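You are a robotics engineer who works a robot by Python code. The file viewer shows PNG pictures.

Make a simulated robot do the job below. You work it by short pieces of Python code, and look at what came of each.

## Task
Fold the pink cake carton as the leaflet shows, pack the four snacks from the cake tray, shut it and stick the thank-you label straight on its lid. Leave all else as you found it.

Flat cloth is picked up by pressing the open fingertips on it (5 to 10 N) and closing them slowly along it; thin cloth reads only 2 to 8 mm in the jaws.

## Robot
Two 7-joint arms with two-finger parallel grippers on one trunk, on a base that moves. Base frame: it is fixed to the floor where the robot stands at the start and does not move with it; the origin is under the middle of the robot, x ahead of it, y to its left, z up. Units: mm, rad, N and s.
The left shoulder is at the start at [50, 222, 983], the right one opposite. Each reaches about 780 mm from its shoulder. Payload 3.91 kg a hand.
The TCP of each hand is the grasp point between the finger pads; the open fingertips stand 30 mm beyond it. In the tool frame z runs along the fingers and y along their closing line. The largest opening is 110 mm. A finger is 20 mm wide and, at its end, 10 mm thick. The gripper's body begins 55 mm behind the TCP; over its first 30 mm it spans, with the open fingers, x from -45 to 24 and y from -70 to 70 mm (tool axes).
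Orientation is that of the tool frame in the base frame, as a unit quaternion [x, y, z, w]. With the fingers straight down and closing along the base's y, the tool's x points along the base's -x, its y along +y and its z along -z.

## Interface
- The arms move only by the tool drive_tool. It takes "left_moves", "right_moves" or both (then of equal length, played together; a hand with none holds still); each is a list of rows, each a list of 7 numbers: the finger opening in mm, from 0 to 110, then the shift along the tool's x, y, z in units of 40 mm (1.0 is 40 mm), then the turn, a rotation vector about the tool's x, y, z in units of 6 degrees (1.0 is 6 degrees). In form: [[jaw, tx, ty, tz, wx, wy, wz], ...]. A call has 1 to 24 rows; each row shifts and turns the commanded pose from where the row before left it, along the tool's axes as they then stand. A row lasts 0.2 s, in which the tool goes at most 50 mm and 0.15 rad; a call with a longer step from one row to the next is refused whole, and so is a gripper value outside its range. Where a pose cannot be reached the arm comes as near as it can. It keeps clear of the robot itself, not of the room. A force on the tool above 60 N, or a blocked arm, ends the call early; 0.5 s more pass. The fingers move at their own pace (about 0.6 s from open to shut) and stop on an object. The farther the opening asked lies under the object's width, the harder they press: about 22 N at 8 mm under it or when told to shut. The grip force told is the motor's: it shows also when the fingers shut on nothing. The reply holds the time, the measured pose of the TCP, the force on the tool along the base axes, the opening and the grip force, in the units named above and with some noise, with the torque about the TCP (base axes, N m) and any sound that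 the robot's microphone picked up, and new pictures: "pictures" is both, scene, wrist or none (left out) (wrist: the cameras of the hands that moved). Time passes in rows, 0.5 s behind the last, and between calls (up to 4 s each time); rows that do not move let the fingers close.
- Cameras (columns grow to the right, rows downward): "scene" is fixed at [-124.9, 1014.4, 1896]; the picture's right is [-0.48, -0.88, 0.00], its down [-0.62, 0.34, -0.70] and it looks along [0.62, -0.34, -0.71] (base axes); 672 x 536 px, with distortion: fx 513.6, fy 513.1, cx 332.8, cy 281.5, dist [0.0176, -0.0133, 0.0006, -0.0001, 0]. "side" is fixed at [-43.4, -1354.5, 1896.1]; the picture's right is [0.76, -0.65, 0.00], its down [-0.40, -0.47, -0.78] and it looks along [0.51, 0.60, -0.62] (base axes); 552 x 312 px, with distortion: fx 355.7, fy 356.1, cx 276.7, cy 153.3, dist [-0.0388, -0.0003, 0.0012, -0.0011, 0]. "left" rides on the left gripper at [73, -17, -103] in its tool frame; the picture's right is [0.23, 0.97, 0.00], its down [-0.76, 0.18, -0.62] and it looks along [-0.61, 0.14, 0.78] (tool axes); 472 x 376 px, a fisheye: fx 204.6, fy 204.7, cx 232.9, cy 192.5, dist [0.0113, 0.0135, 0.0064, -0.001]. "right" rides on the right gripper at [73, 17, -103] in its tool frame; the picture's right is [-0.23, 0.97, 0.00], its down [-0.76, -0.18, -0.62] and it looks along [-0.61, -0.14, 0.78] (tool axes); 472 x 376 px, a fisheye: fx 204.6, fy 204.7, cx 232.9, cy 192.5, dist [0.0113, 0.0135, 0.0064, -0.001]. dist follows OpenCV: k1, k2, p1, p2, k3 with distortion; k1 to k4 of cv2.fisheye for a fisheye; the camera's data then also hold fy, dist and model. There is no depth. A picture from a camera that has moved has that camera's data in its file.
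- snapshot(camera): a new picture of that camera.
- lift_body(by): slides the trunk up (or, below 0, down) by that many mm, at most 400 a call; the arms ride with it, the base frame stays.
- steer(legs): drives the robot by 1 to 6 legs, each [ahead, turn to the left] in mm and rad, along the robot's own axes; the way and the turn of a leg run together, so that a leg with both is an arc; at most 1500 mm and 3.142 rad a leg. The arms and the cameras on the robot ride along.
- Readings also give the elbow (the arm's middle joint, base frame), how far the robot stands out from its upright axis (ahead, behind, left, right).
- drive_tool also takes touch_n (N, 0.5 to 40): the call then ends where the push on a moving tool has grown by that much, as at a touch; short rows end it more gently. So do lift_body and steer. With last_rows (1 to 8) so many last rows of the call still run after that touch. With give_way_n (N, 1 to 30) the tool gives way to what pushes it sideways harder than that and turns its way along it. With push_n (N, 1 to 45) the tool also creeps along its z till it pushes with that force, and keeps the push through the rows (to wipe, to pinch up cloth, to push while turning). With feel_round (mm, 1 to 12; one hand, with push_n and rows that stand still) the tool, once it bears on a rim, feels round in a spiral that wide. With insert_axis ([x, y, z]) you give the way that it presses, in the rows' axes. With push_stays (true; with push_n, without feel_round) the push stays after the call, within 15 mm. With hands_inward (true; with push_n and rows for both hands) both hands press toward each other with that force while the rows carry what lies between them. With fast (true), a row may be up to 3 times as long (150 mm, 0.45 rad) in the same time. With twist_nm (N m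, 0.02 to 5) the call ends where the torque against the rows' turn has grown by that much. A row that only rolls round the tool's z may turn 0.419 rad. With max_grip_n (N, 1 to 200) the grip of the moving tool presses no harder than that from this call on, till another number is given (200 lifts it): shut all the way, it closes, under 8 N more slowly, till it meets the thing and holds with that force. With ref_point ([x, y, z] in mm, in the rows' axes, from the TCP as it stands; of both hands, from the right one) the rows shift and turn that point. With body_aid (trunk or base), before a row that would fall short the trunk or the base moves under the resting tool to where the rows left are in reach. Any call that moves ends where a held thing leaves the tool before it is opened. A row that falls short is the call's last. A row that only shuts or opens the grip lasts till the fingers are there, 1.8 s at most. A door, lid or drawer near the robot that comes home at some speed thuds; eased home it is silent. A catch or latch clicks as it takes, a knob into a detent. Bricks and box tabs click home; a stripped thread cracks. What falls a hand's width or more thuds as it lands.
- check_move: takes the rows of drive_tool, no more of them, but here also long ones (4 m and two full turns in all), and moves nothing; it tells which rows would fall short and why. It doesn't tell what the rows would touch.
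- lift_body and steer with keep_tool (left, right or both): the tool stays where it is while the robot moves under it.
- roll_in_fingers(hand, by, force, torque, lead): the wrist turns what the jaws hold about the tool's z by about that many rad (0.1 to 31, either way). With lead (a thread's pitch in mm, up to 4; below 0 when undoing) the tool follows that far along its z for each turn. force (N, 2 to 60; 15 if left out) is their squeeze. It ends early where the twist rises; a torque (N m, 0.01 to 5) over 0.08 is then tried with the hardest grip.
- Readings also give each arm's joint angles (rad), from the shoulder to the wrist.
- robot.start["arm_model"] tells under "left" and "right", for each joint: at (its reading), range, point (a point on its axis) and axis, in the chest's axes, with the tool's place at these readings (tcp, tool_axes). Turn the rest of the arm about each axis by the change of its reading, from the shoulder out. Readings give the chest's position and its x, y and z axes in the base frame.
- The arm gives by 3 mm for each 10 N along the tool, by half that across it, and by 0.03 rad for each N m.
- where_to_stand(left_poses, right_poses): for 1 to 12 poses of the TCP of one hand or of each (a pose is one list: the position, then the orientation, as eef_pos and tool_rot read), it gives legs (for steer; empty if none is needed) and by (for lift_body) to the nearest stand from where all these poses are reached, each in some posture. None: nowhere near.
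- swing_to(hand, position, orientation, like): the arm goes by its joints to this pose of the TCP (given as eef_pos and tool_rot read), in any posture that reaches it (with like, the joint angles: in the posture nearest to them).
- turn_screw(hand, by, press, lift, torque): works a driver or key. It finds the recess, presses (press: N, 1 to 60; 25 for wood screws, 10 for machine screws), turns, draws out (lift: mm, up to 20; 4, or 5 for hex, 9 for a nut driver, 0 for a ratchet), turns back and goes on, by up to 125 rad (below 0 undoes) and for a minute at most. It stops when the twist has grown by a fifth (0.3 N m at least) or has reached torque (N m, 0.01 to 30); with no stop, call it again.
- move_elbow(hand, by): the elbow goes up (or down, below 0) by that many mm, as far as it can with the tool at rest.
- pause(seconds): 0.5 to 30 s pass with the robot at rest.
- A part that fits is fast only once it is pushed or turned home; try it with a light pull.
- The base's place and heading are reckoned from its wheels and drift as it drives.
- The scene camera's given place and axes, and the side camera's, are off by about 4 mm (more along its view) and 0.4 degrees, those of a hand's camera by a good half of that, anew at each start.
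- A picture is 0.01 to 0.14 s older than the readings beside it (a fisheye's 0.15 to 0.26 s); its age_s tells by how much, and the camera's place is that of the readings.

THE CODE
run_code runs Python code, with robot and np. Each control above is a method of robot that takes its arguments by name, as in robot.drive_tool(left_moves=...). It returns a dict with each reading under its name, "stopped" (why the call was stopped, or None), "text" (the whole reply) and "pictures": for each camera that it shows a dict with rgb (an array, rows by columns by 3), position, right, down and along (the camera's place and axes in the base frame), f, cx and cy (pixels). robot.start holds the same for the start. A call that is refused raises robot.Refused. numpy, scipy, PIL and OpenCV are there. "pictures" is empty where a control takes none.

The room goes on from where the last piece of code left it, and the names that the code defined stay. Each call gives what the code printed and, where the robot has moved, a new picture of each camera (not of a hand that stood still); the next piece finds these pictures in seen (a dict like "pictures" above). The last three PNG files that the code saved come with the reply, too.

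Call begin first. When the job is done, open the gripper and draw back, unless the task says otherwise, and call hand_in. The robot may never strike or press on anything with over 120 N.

Request:
begin()

```text
The code runs in /workdir/runs/start0.
time: 0.0
left_eef_pos: [341.3, 359.5, 1054.4]
left_tool_rot: [0.0, 1.0, -0.001, 0.0]
left_force: [-0.7, -0.5, 0.4]
left_ft_torque: [-0.03, 0.01, 0.01]
left_opening: 110.2
left_grip_force: 0.0
left_joint angles: [-0.059, 2.224, 0.466, 1.71, 2.29, -1.789, 0.4]
left_elbow: [79.8, 455.2, 1171.1]
right_eef_pos: [403.2, -1.4, 1042.4]
right_tool_rot: [0.0, 1.0, 0.0, 0.0]
right_force: [-0.7, -0.3, 0.2]
right_ft_torque: [0.0, -0.03, -0.03]
right_opening: 109.8
right_grip_force: 0.0
right_joint angles: [1.972, 0.147, -1.253, 1.326, -1.241, 2.011, -1.822]
right_elbow: [319.7, -247.4, 1105.3]
trunk travel left (down, up): [-225.0, 257.0]
robot x, y, heading: [-3.3, 1.0, 0.007]
stands out: [448.0, 293.0, 525.0, 315.0]
chest position: [0.1, 0.6, 982.4]
chest axes: [[1.0, 0.0, 0.0], [0.0, 1.0, 0.0], [0.0, 0.0, 1.0]]
at 0 s; pictures: scene, right, left, side
```

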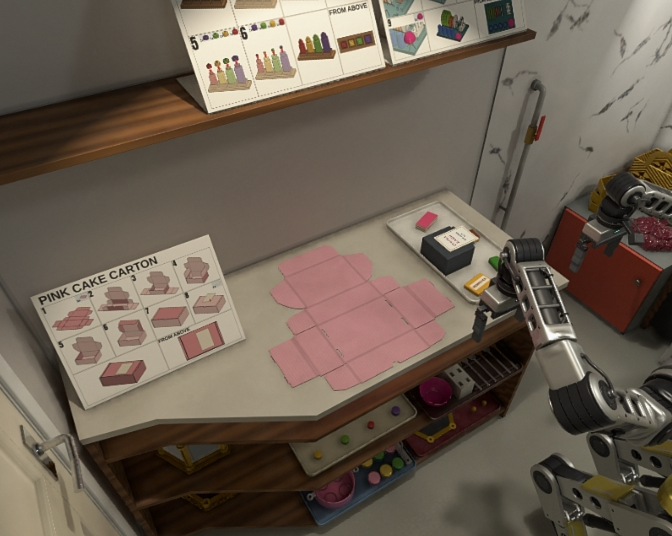

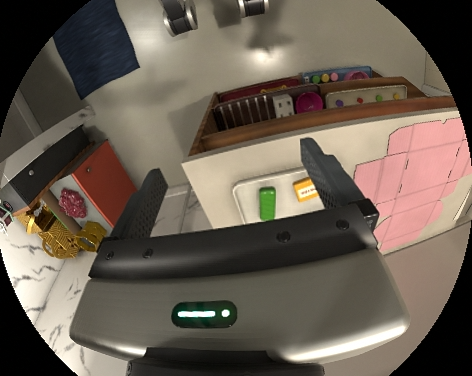

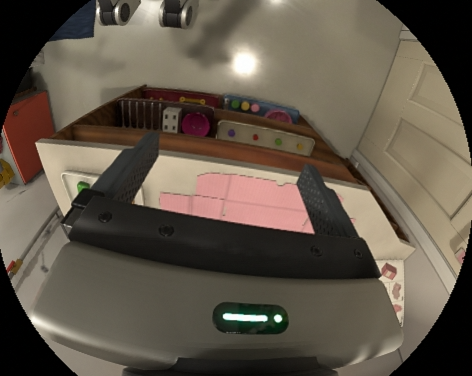

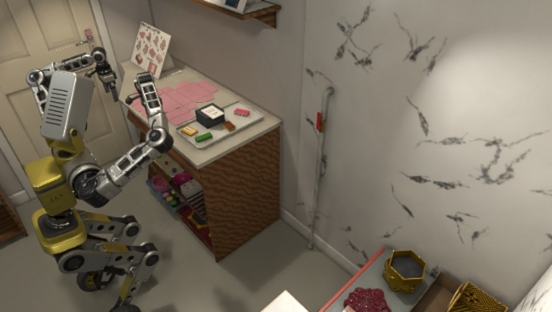

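```python
from PIL import Image
import cv2, os
print(os.listdir('.'))
s=robot.start
for k,v in s.items():
    if k not in ('pictures','text'): print(k, v)
for k,p in s['pictures'].items():
    print(k,{a:b for a,b in p.items() if a!='rgb'})
def crop(p,box,sc,name):
    rgb=p['rgb'] if isinstance(p,dict) else p
    im=Image.fromarray(rgb).crop(box); im=im.resize((int(im.width*sc),int(im.height*sc)),Image.BICUBIC); im.save(name)
P=s['pictures']
crop(P['scene'],(20,225,260,415),5,'a.png')
crop(P['scene'],(255,180,545,400),4,'b.png')
```

```text
['now.json', '.link', '.new', '.mark', '.shown', 'printed.txt', 'pics']
stopped None
time 0.0
left_eef_pos [341.3, 359.5, 1054.4]
left_tool_rot [0.0, 1.0, -0.001, 0.0]
left_force [-0.7, -0.5, 0.4]
left_ft_torque [-0.03, 0.01, 0.01]
left_opening 110.2
left_grip_force 0.0
left_joint angles [-0.059, 2.224, 0.466, 1.71, 2.29, -1.789, 0.4]
left_elbow [79.8, 455.2, 1171.1]
right_eef_pos [403.2, -1.4, 1042.4]
right_tool_rot [0.0, 1.0, 0.0, 0.0]
right_force [-0.7, -0.3, 0.2]
right_ft_torque [0.0, -0.03, -0.03]
right_opening 109.8
right_grip_force 0.0
right_joint angles [1.972, 0.147, -1.253, 1.326, -1.241, 2.011, -1.822]
right_elbow [319.7, -247.4, 1105.3]
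trunk travel left (down, up) [-225.0, 257.0]
robot x, y, heading [-3.3, 1.0, 0.007]
stands out [448.0, 293.0, 525.0, 315.0]
chest position [0.1, 0.6, 982.4]
chest axes [[1.0, 0.0, 0.0], [0.0, 1.0, 0.0], [0.0, 0.0, 1.0]]
arm_model {'left': {'at': [-0.05917, 2.2239, 0.46548, 1.71007, 2.2904, -1.78861, 0.40003], 'range': [[-1.15192, 2.96706], [-0.40143, 2.56563], [-2.56563, 2.56563], [0.03491, 2.51327], [-2.86234, 2.86234], [-2.00713, 2.00713], [-3.00197, 3.00197]], 'point': [[50.0, 157.8, 0.0], [50.0, 222.2, 0.0], [53.2, 293.2, 54.2], [79.0, 453.2, 186.6], [165.1, 433.1, 219.3], [341.2, 358.6, 261.6], [341.2, 358.6, 206.6]], 'axis': [[0.0, -1.0, 0.0], [0.9982, 0.0, -0.0592], [-0.036, -0.7943, -0.6065], [0.406, 0.543, -0.7351], [-0.8993, 0.3803, -0.2159], [-0.3897, -0.9209, 0.0011], [0.0006, 0.0009, 1.0]], 'slides': [False, False, False, False, False, False, False], 'tcp': [341.1, 358.4, 71.6], 'tool_axes': [[-1.0, 0.0003, 0.0006], [0.0003, 1.0, -0.0009], [-0.0006, -0.0009, -1.0]]}, 'right': {'at': [1.97292, 0.14661, -1.25297, 1.32697, -1.24075, 2.00992, -1.82177], 'range': [[-1.15192, 2.96706], [-0.40143, 2.56563], [-2.56563, 2.56563], [0.03491, 2.51327], [-2.86234, 2.86234], [-2.00713, 2.00713], [-3.00197, 3.00197]], 'point': [[50.0, -157.8, 0.0], [50.0, -222.2, 0.0], [131.3, -235.3, 34.6], [321.0, -246.9, 122.1], [359.4, -173.5, 167.1], [403.5, -1.8, 250.4], [403.5, -1.8, 195.4]], 'axis': [[0.0, -1.0, 0.0], [0.3913, 0.0, -0.9202], [0.9104, -0.146, 0.3871], [-0.4137, -0.3092, 0.8563], [0.225, 0.8767, 0.4252], [-0.9686, 0.2485, 0.0002], [-0.0002, 0.0001, -1.0]], 'slides': [False, False, False, False, False, False, False], 'tcp': [403.4, -1.8, 60.4], 'tool_axes': [[-1.0, 0.0001, 0.0002], [0.0001, 1.0, 0.0001], [-0.0002, 0.0001, -1.0]]}}
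scene {'position': array([-124.9, 1014.4, 1896. ]), 'right': array([-0.4807, -0.8769,  0.    ]), 'down': array([-0.6225,  0.3413, -0.7043]), 'along': array([ 0.6176, -0.3386, -0.7099]), 'f': 513.6, 'cx': 332.8, 'cy': 281.5, 'fy': 513.1, 'dist': array([ 0.0176, -0.0133,  0.0006, -0.0001,  0.    ]), 'model': 'radial', 'age_s': 0.042}
right {'position': array([ 328.9,   15.6, 1146.4]), 'right': array([2.267e-01, 9.739e-01, 2.000e-04]), 'down': array([ 0.762 , -0.1774,  0.6228]), 'along': array([ 0.6066, -0.1411, -0.7824]), 'f': 204.6, 'cx': 232.9, 'cy': 192.5, 'fy': 204.7, 'dist': array([ 0.0113,  0.0135,  0.0064, -0.001 ]), 'model': 'fisheye', 'age_s': 0.236}
left {'position': array([ 268.5,  341.9, 1158.2]), 'right': array([-2.264e-01,  9.740e-01, -9.000e-04]), 'down': array([0.7635, 0.178 , 0.6208]), 'along': array([ 0.6049,  0.1399, -0.7839]), 'f': 204.6, 'cx': 232.9, 'cy': 192.5, 'fy': 204.7, 'dist': array([ 0.0113,  0.0135,  0.0064, -0.001 ]), 'model': 'fisheye', 'age_s': 0.195}
side {'position': array([  -43.4, -1354.5,  1896.1]), 'right': array([ 0.7605, -0.6494,  0.    ]), 'down': array([-0.4037, -0.4728, -0.7833]), 'along': array([ 0.5086,  0.5957, -0.6217]), 'f': 355.7, 'cx': 276.7, 'cy': 153.3, 'fy': 356.1, 'dist': array([-0.0388, -0.0003,  0.0012, -0.0011,  0.    ]), 'model': 'radial', 'age_s': 0.028}
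at 0 s; pictures: a.png, b.png
```

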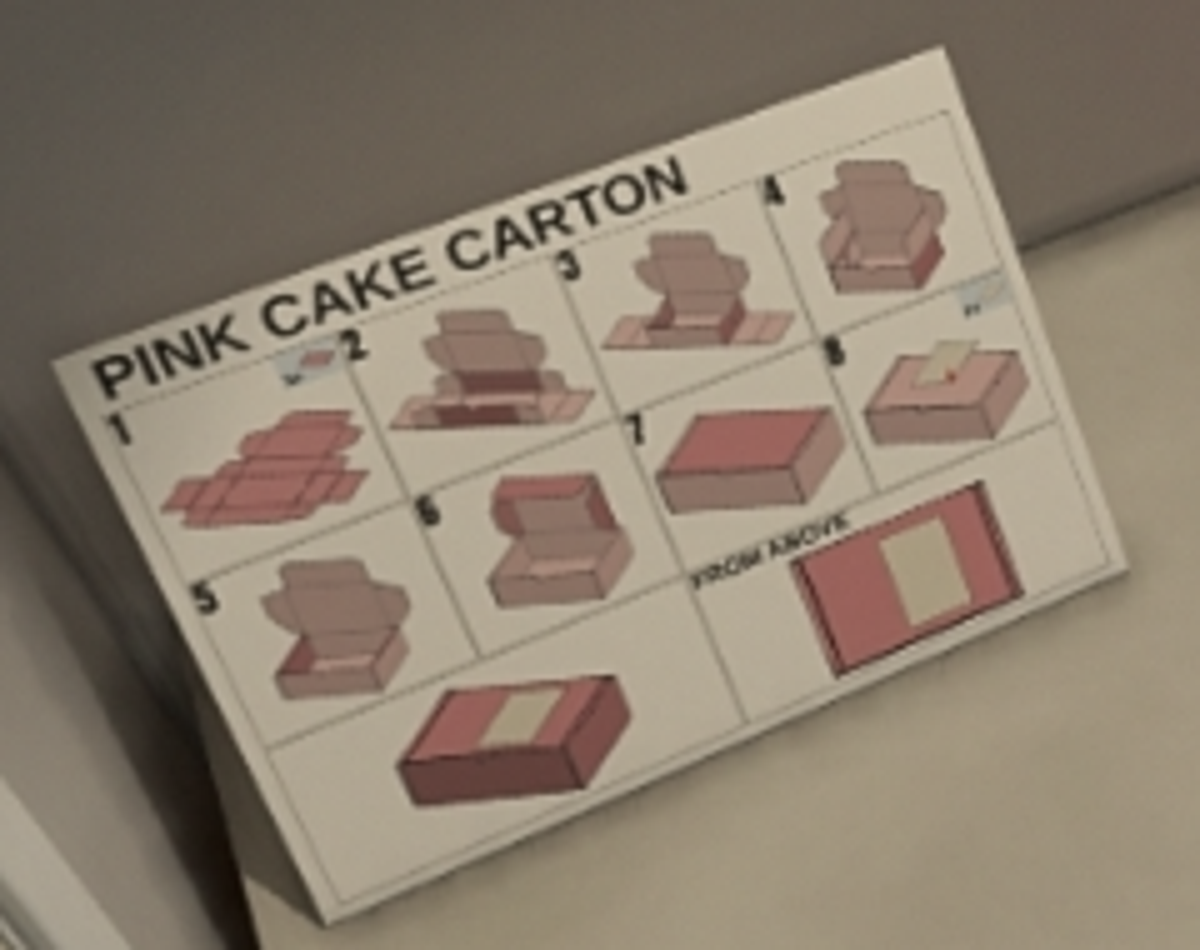

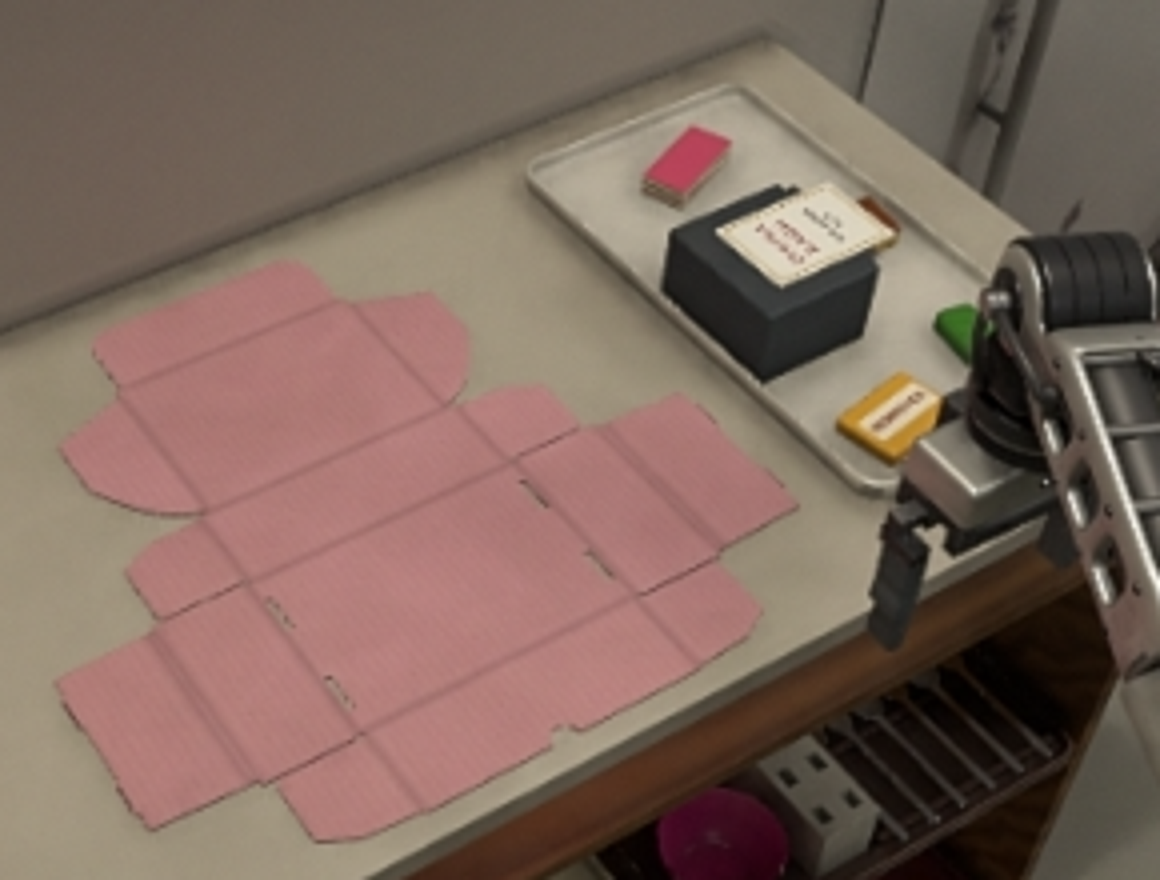

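```python
from scipy.spatial.transform import Rotation as Rot
np.set_printoptions(precision=1,suppress=True,linewidth=160)
def Kof(p): return np.array([[p['f'],0,p['cx']],[0,p['fy'],p['cy']],[0,0,1.]])
def Rc(p): return np.array([p['right'],p['down'],p['along']],float).T
def ray(p,uv):
    pt=np.array(uv,float).reshape(1,1,2)
    if p['model']=='fisheye': n=cv2.fisheye.undistortPoints(pt,Kof(p),np.array(p['dist'],float))[0,0]
    else: n=cv2.undistortPoints(pt,Kof(p),np.array(p['dist'],float))[0,0]
    d=Rc(p)@np.array([n[0],n[1],1.]); return np.array(p['position'],float),d/np.linalg.norm(d)
def onz(p,uv,z):
    o,d=ray(p,uv); return o+d*(z-o[2])/d[2]
def proj(p,X):
    X=np.array(X,float); sh=X.shape[:-1]
    c=(X.reshape(-1,3)-p['position'])@Rc(p)
    if p['model']=='fisheye':
        r=np.hypot(c[:,0],c[:,1])+1e-9; th=np.arctan2(r,c[:,2]); k=p['dist']
        td=th*(1+k[0]*th**2+k[1]*th**4+k[2]*th**6+k[3]*th**8)
        u=p['f']*td*c[:,0]/r+p['cx']; v=p['fy']*td*c[:,1]/r+p['cy']
    else:
        x=c[:,0]/c[:,2]; y=c[:,1]/c[:,2]; k1,k2,p1,p2,k3=p['dist']; r2=x*x+y*y
        f=1+k1*r2+k2*r2**2+k3*r2**3
        u=p['f']*(x*f+2*p1*x*y+p2*(r2+2*x*x))+p['cx']; v=p['fy']*(y*f+p1*(r2+2*y*y)+2*p2*x*y)+p['cy']
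    return np.stack([u,v],-1).reshape(sh+(2,))
def tri(obs):
    A=np.zeros((3,3));b=np.zeros(3);L=[]
    for p,uv in obs:
        o,d=ray(p,uv);M=np.eye(3)-np.outer(d,d);A+=M;b+=M@o;L.append((o,M))
    X=np.linalg.solve(A,b); return X,[round(float(np.linalg.norm(M@(X-o))),1) for o,M in L]
def warp(p,X):
    uv=proj(p,X).astype(np.float32)
    return cv2.remap(np.ascontiguousarray(p['rgb']),uv[...,0],uv[...,1],cv2.INTER_CUBIC)
def ortho(p,z,xr,yr,sc=2,name=None,grid=50):
    # picture up = +x, picture left=+y
    xs=np.arange(xr[1],xr[0],-1/sc); ys=np.arange(yr[1],yr[0],-1/sc)
    X=np.stack(np.broadcast_arrays(xs[:,None],ys[None,:],z+0*xs[:,None]),-1)
    im=warp(p,X).copy()
    if grid:
        for x in range(int(np.ceil(xr[0]/grid))*grid,int(xr[1]),grid):
            r=int((xr[1]-x)*sc); cv2.line(im,(0,r),(12,r),(0,0,255),1); cv2.putText(im,str(x),(14,r+4),0,0.4,(0,0,255),1)
            for y in range(int(np.ceil(yr[0]/grid))*grid,int(yr[1]),grid):
                c=int((yr[1]-y)*sc); cv2.drawMarker(im,(c,r),(0,0,255),cv2.MARKER_CROSS,6,1)
        for y in range(int(np.ceil(yr[0]/grid))*grid,int(yr[1]),grid):
            c=int((yr[1]-y)*sc); cv2.putText(im,str(y),(c-12,12),0,0.4,(0,0,255),1)
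    if name: Image.fromarray(im).save(name)
    return im
crop(P['side'],(100,10,300,190),6,'a.png')
crop(P['right'],(170,100,472,280),4,'b.png')
print(tri([(P['scene'],(447,188.5)),(P['side'],(280.5,121))]))
print(tri([(P['scene'],(568,281)),(P['side'],(197,165)),(P['right'],(183,163)),(P['left'],(37,142))]))
print(tri([(P['scene'],(426.5,219)),(P['side'],(241.5,112))]))
```

```text
(array([1049.6, -104.3,  803.8]), [3.4, 3.4])
(array([ 501.3, -126.8,  797.3]), [9.3, 5.8, 1.9, 6.0])
(array([920.6,  85. , 824.6]), [4.0, 4.0])
at 0 s; pictures: a.png, b.png
```

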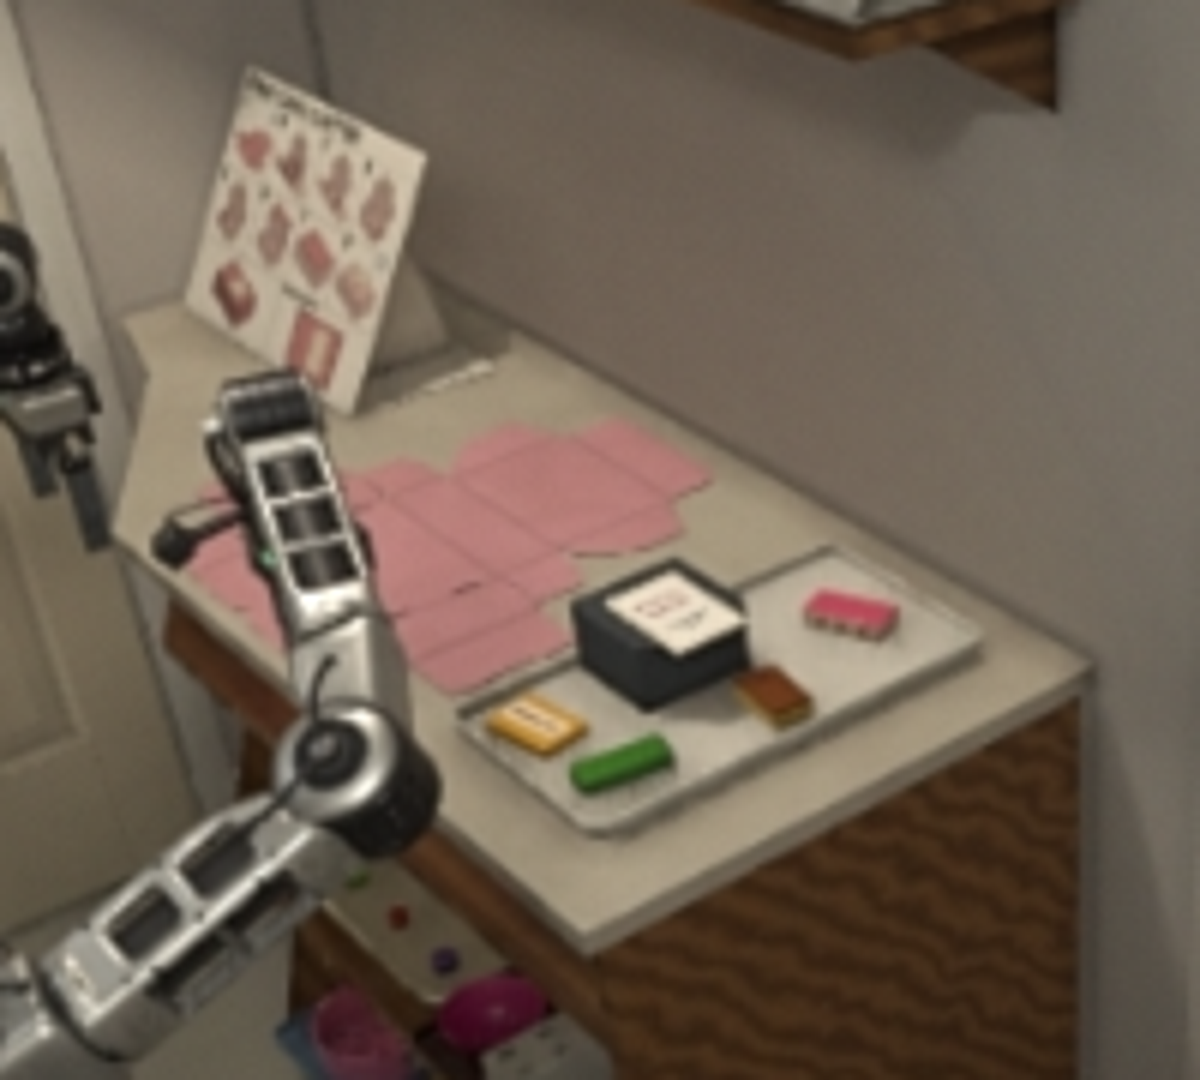

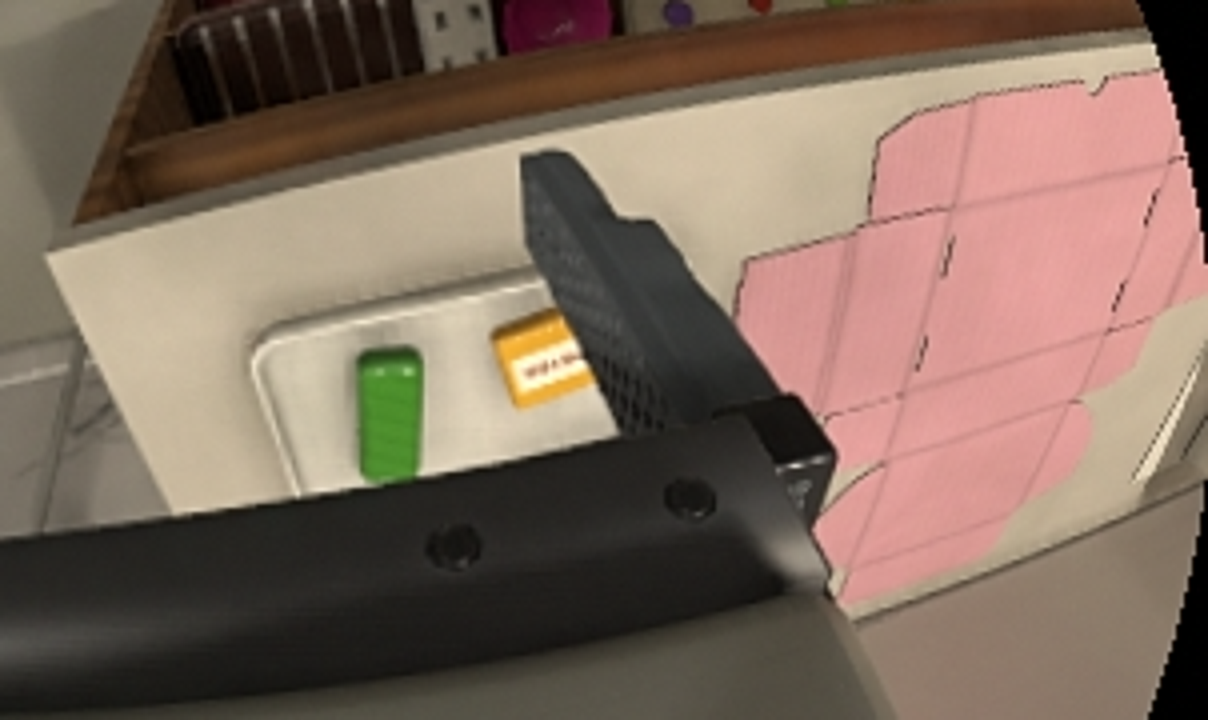

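```python
ortho(P['scene'],800,(450,1100),(-150,1250),1,'a.png',100)
ortho(P['scene'],802,(480,1060),(130,760),2,'b.png')
ortho(P['right'],802,(480,1060),(130,760),2,'c.png')
for nm,uv in dict(bl=(86,410),br=(245.5,338.5)).items(): print(nm,onz(P['scene'],uv,800))
print(tri([(P['scene'],(208.5,234.5)),(P['side'],(171,35.5))]),tri([(P['scene'],(30.5,297)),(P['side'],(141.5,21))]),tri([(P['scene'],(245.5,338.5)),(P['side'],(158.5,78.5))]))
```

```text
bl [ 732.3 1219.8  800. ]
br [751.5 803.3 800. ]
(array([ 901.6,  810.5, 1067.5]), [7.2, 7.2]) (array([ 882.2, 1225.7, 1067. ]), [5.3, 5.3]) (array([753.8, 804.6, 811.5]), [9.0, 9.0])
at 0 s; pictures: a.png, b.png, c.png
```

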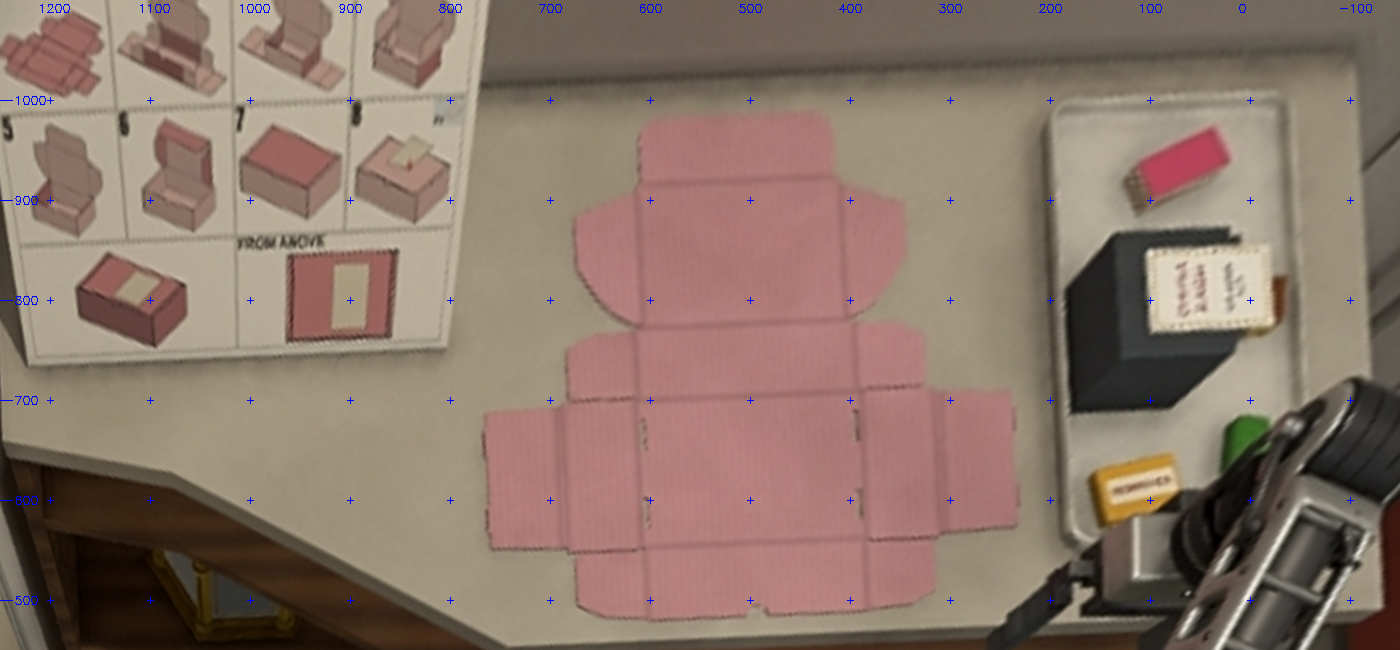

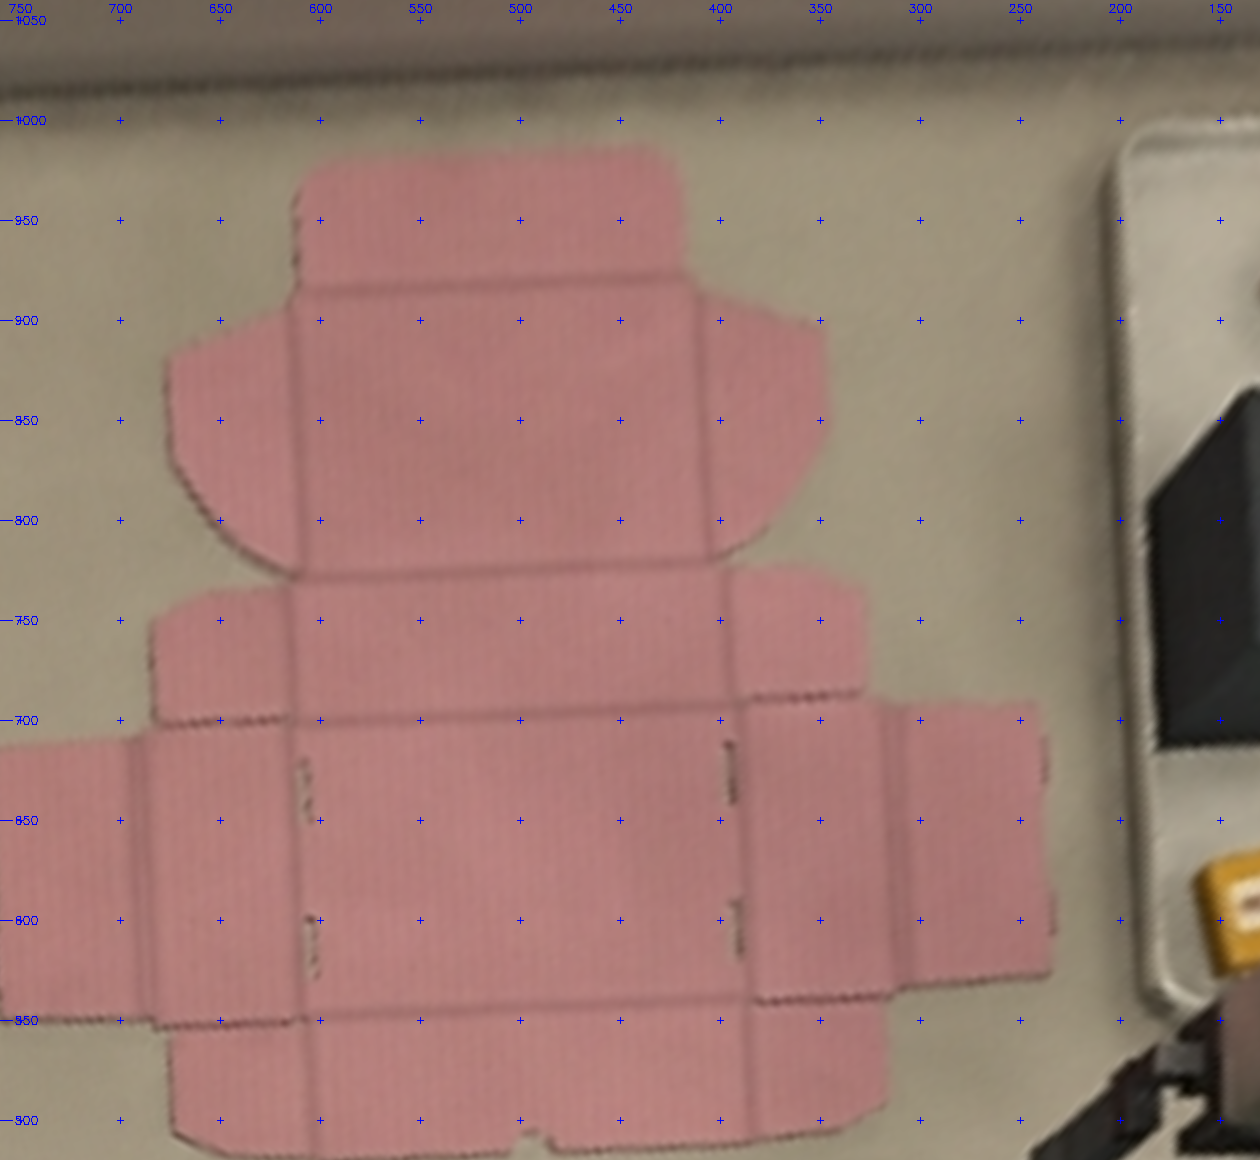

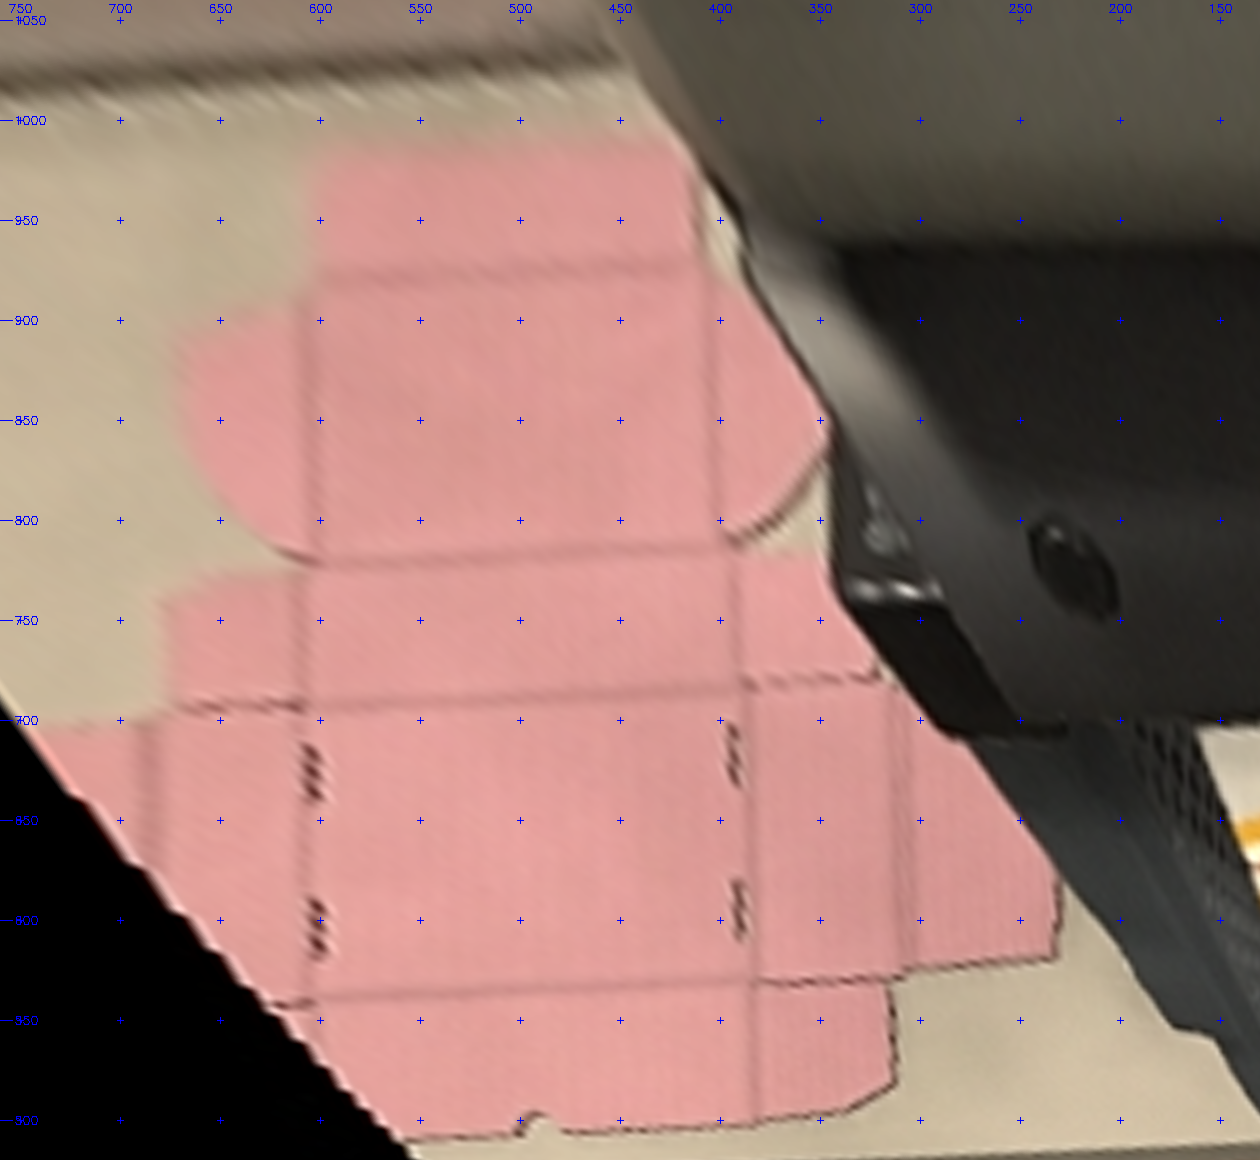

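```python
crop(P['side'],(0,0,300,312),3.5,'a.png')
ortho(P['side'],0,(-900,1100),(-900,1500),0.5,'b.png',200)
ortho(P['left'],0,(-900,1100),(-900,1500),0.5,'c.png',200)
```

```text
at 0 s; pictures: a.png, b.png, c.png
```

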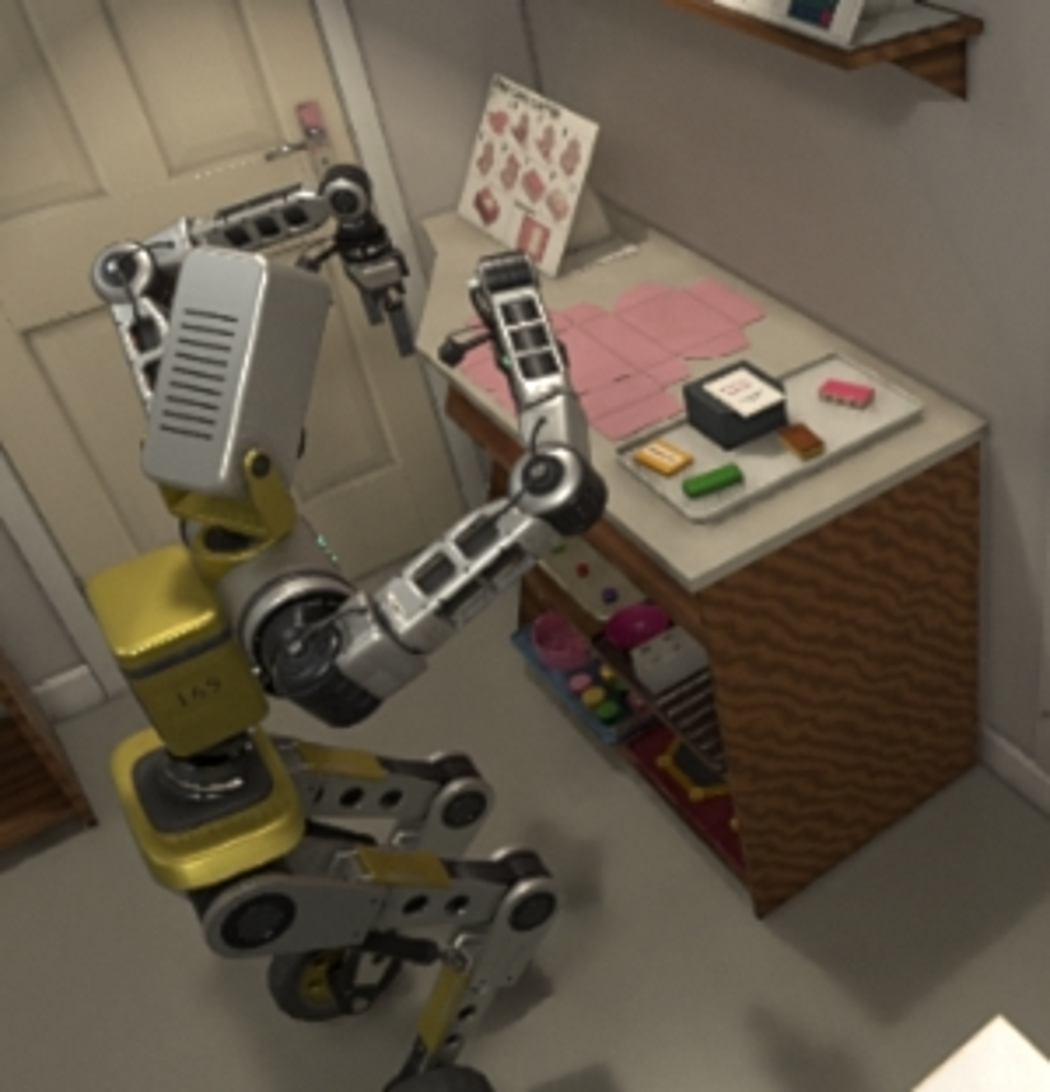

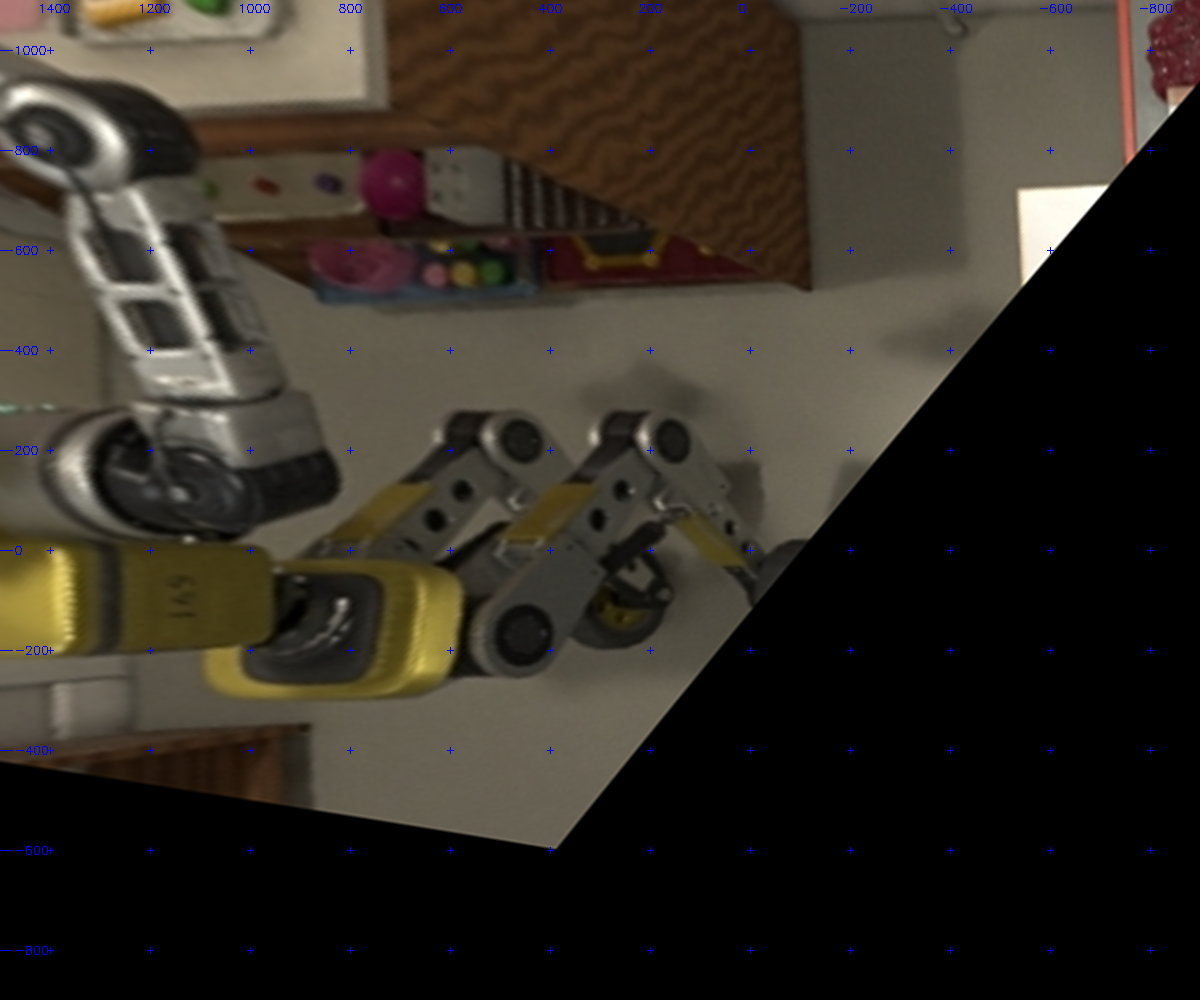

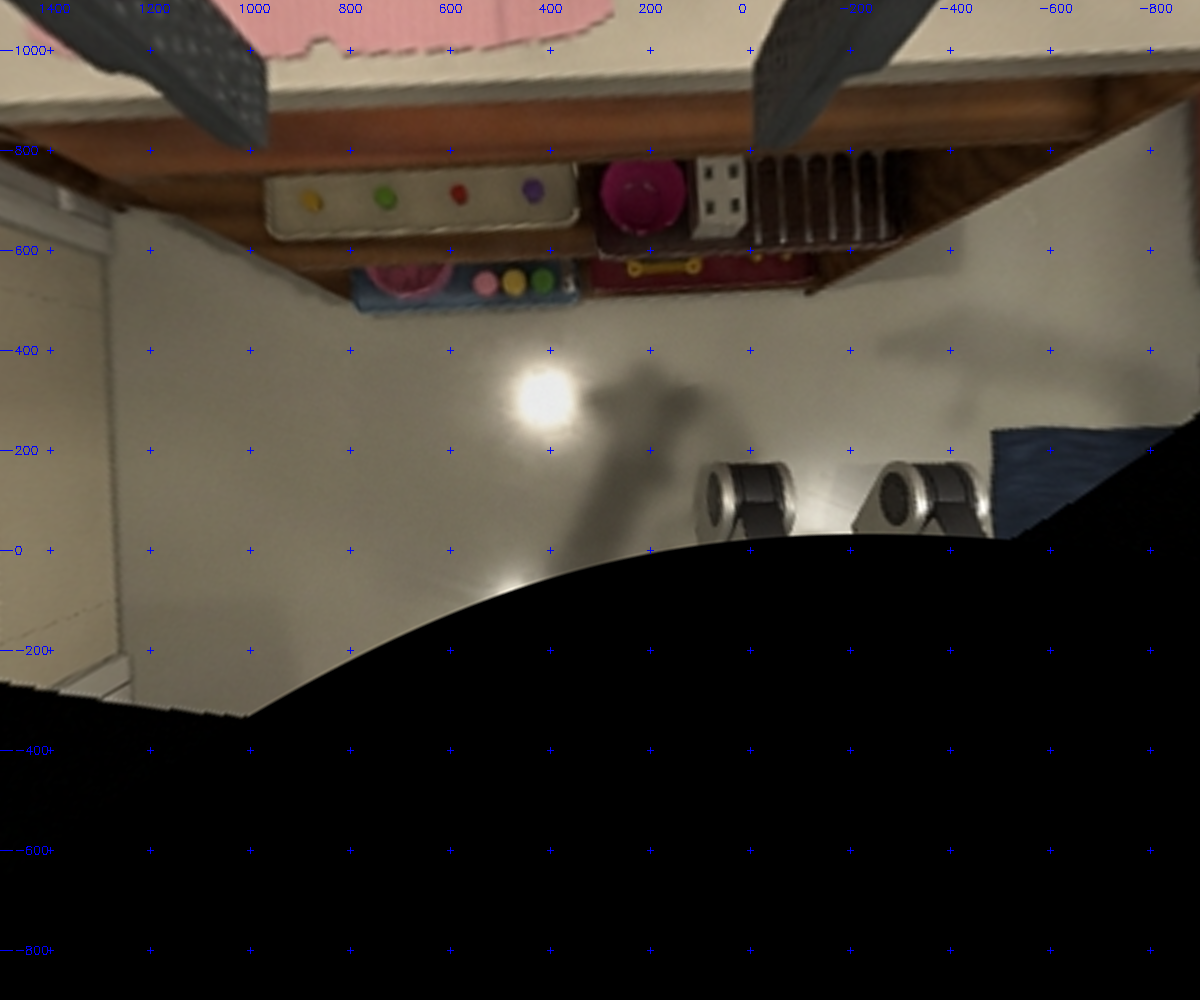

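```python
print('shelf',tri([(P['scene'],(535,31)),(P['side'],(280,5))]))
print(onz(P['side'],(243,15),1300),onz(P['side'],(243,15),1400))
r=robot.steer(legs=[[0,1.25],[505,0],[0,-1.22]])
print(r['text'])
```

```text
shelf (array([ 940.4, -196.7, 1419.5]), [52.0, 52.0])
[1080.3  239.  1300. ] [ 891.8  -28.3 1400. ]
time: 9.2
left_eef_pos: [469.7, 868.0, 1053.9]
left_tool_rot: [-0.028, 1.0, -0.001, 0.0]
left_force: [-0.2, -0.1, -0.2]
left_ft_torque: [-0.02, 0.0, 0.0]
left_opening: 110.2
left_grip_force: 0.1
left_joint angles: [-0.059, 2.224, 0.464, 1.71, 2.29, -1.789, 0.4]
left_elbow: [202.9, 945.8, 1166.3]
right_eef_pos: [552.7, 511.9, 1042.6]
right_tool_rot: [-0.029, 1.0, 0.0, 0.0]
right_force: [-0.1, -0.1, 0.7]
right_ft_torque: [0.01, -0.01, -0.03]
right_opening: 109.8
right_grip_force: 0.1
right_joint angles: [1.972, 0.148, -1.253, 1.33, -1.241, 2.009, -1.82]
right_elbow: [484.3, 263.3, 1106.2]
trunk travel left (down, up): [-225.0, 257.0]
robot x, y, heading: [149.3, 487.7, 0.057]
stands out: [448.0, 293.0, 526.0, 315.0]
chest position: [149.3, 490.1, 981.9]
chest axes: [[0.9983, 0.0579, 0.0001], [-0.0579, 0.9983, -0.0001], [-0.0001, 0.0001, 1.0]]
at 9 s; pictures: scene, right, left, side
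```

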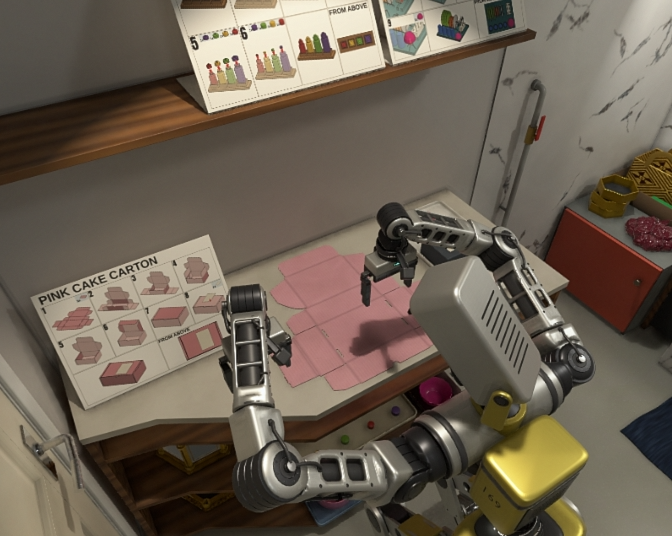

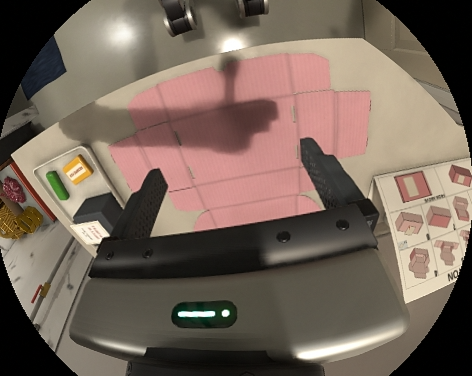

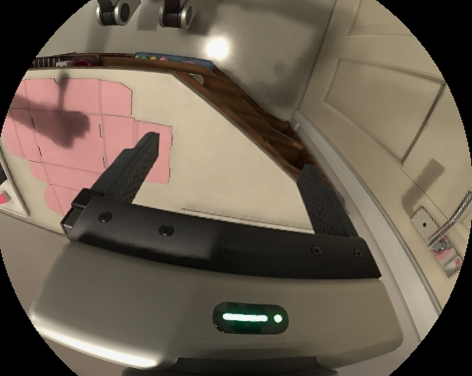

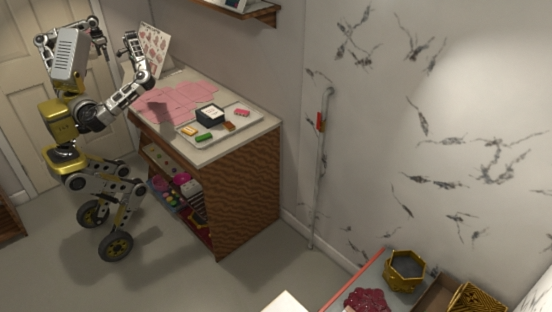

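```python
import json
ST={}
CMD={}
JAW={'left':110.,'right':110.}
def upd(r):
    ST.update({k:v for k,v in r.items() if k!='pictures'}); return r
upd(r)
def meas(h): return np.array(ST[h+'_eef_pos'],float),Rot.from_quat(ST[h+'_tool_rot']).as_matrix()
def sync(h=None):
    for k in ([h] if h else ['left','right']): CMD[k]=meas(k)
sync()
def unit(v): v=np.array(v,float); return v/np.linalg.norm(v)
def Rzx(z,x):
    z=unit(z); x=np.array(x,float); x=unit(x-z*(x@z)); return np.array([x,np.cross(z,x),z]).T
def Rzy(z,y):
    z=unit(z); y=np.array(y,float); y=unit(y-z*(y@z)); return np.array([np.cross(y,z),y,z]).T
def RA(ax,deg): return Rot.from_rotvec(unit(ax)*np.radians(deg)).as_matrix()
DOWN=Rzx([0,0,-1],[-1,0,0])
def row(a,b,j):
    t=a[1].T@(b[0]-a[0])/40; w=Rot.from_matrix(a[1].T@b[1]).as_rotvec()/np.radians(6)
    return [float(j)]+[float(x) for x in t]+[float(x) for x in w]
def lerp(a,b,s):
    w=Rot.from_matrix(a[1].T@b[1]).as_rotvec()
    return a[0]+(b[0]-a[0])*s, a[1]@Rot.from_rotvec(w*s).as_matrix()
def fill(h,wps):
    out=[];p,R=CMD[h];j=JAW[h]
    for w in wps:
        w=list(w)+[None]*(3-len(w))
        if w[0] is not None: p=np.array(w[0],float)
        if w[1] is not None: R=w[1]
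        if w[2] is not None: j=w[2]
        out.append((p,R,j))
    return out
def plan(W,step,ang):
    W={h:fill(h,w) for h,w in W.items()}
    cur={h:CMD[h] for h in W}; seq={h:[] for h in W}
    for i in range(len(next(iter(W.values())))):
        n=1
        for h in W:
            a=cur[h];b=W[h][i]
            n=max(n,int(np.ceil(np.linalg.norm(b[0]-a[0])/step-1e-6)),int(np.ceil(Rot.from_matrix(a[1].T@b[1]).magnitude()/ang-1e-6)))
        for h in W:
            a=cur[h];b=W[h][i]
            for k in range(1,n+1): seq[h].append(lerp(a,b,k/n)+(b[2],))
            cur[h]=b
    return seq
def brief(h):
    p,R=meas(h); e=np.degrees(Rot.from_matrix(CMD[h][1].T@R).magnitude())
    return f"{h[0]}: p{p} err{p-CMD[h][0]} ang{e:.1f} F{np.array(ST[h+'_force'])} open {ST[h+'_opening']} grip {ST[h+'_grip_force']}"
def extra(r):
    keys=('time:','left_','right_','trunk travel','robot x','stands out','chest ')
    return [l for l in r['text'].split('\n') if l.strip() and not l.startswith(keys)]
def move(L=None,R=None,step=30,ang=0.12,quiet=False,chunk=24,**kw):
    W={h:w for h,w in (('left',L),('right',R)) if w is not None}
    seq=plan(W,step,ang); n=len(next(iter(seq.values())))
    for i in range(0,n,chunk):
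        args={}
        for h in W:
            a=CMD[h];rows=[]
            for b in seq[h][i:i+chunk]: rows.append(row(a,b,b[2]));a=b
            args[h+'_moves']=rows
        r=upd(getattr(robot,'drive_tool')(**args,**kw))
        for h in W:
            b=seq[h][i:i+chunk][-1];CMD[h]=(b[0],b[1]);JAW[h]=b[2]
        ex=extra(r)
        if ex: print('  >>',ex)
        if r['stopped']:
            print('STOPPED',r['stopped'])
            for h in W: print(brief(h)); sync(h)
            return r
    if not quiet:
        for h in W: print(brief(h))
    return r
def mv(h,wps,**kw): return move(**{h[0].upper():wps},**kw)
def check(L=None,R=None):
    W={h:w for h,w in (('left',L),('right',R)) if w is not None}
    args={}
    for h in W:
        a=CMD[h];rows=[]
        for b in fill(h,W[h]): rows.append(row(a,b,b[2]));a=b
        args[h+'_moves']=rows
    r=robot.check_move(**args); print(r['text']); return r
def snap(c): return robot.snapshot(camera=c)['pictures'][c]
Rl=Rzx([0.80,0.04,-0.6],[0,0,-1])
check(L=[([730,1010,1070],Rl)])
```

```text
every row is in reach
at 9 s; pictures: scene, side
```

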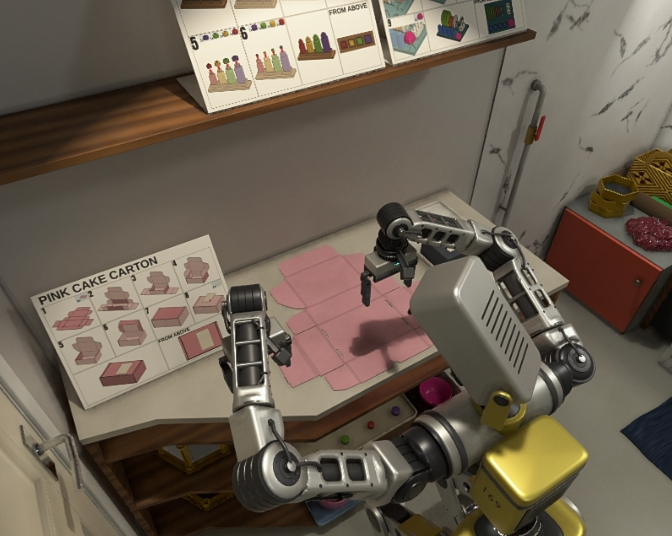

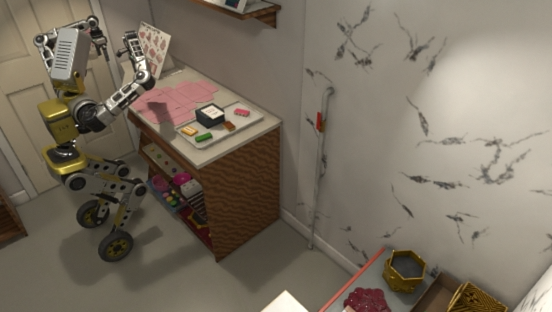

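```python
Rl=Rzx([0.72,0.04,-0.69],[0,0,-1])
r=move(L=[([745,1010,1050],Rl)])
def rect(p,o,ex,ey,w,h,sc,name):
    u=np.arange(0,w,1/sc);v=np.arange(0,h,1/sc)
    X=np.array(o)+u[None,:,None]*unit(ex)+v[:,None,None]*unit(ey)
    im=warp(p,X); Image.fromarray(im).save(name); return im
robot.pause(seconds=0.5)
pl=snap('left')
rect(pl,[882,1236,1070],[19,-416,0],[-150,-6,-267],440,320,3,'a.png')
```

```text
>> ["left joints allow a turn about the tool's z of: [2.793, -3.316]"]
l: p[ 744.5 1010.3 1049.6] err[-0.5  0.3 -0.4] ang0.2 F[-0.2 -0.6  0.4] open 110.2 grip 0.0
at 13 s; pictures: scene, left, side, a.png
```

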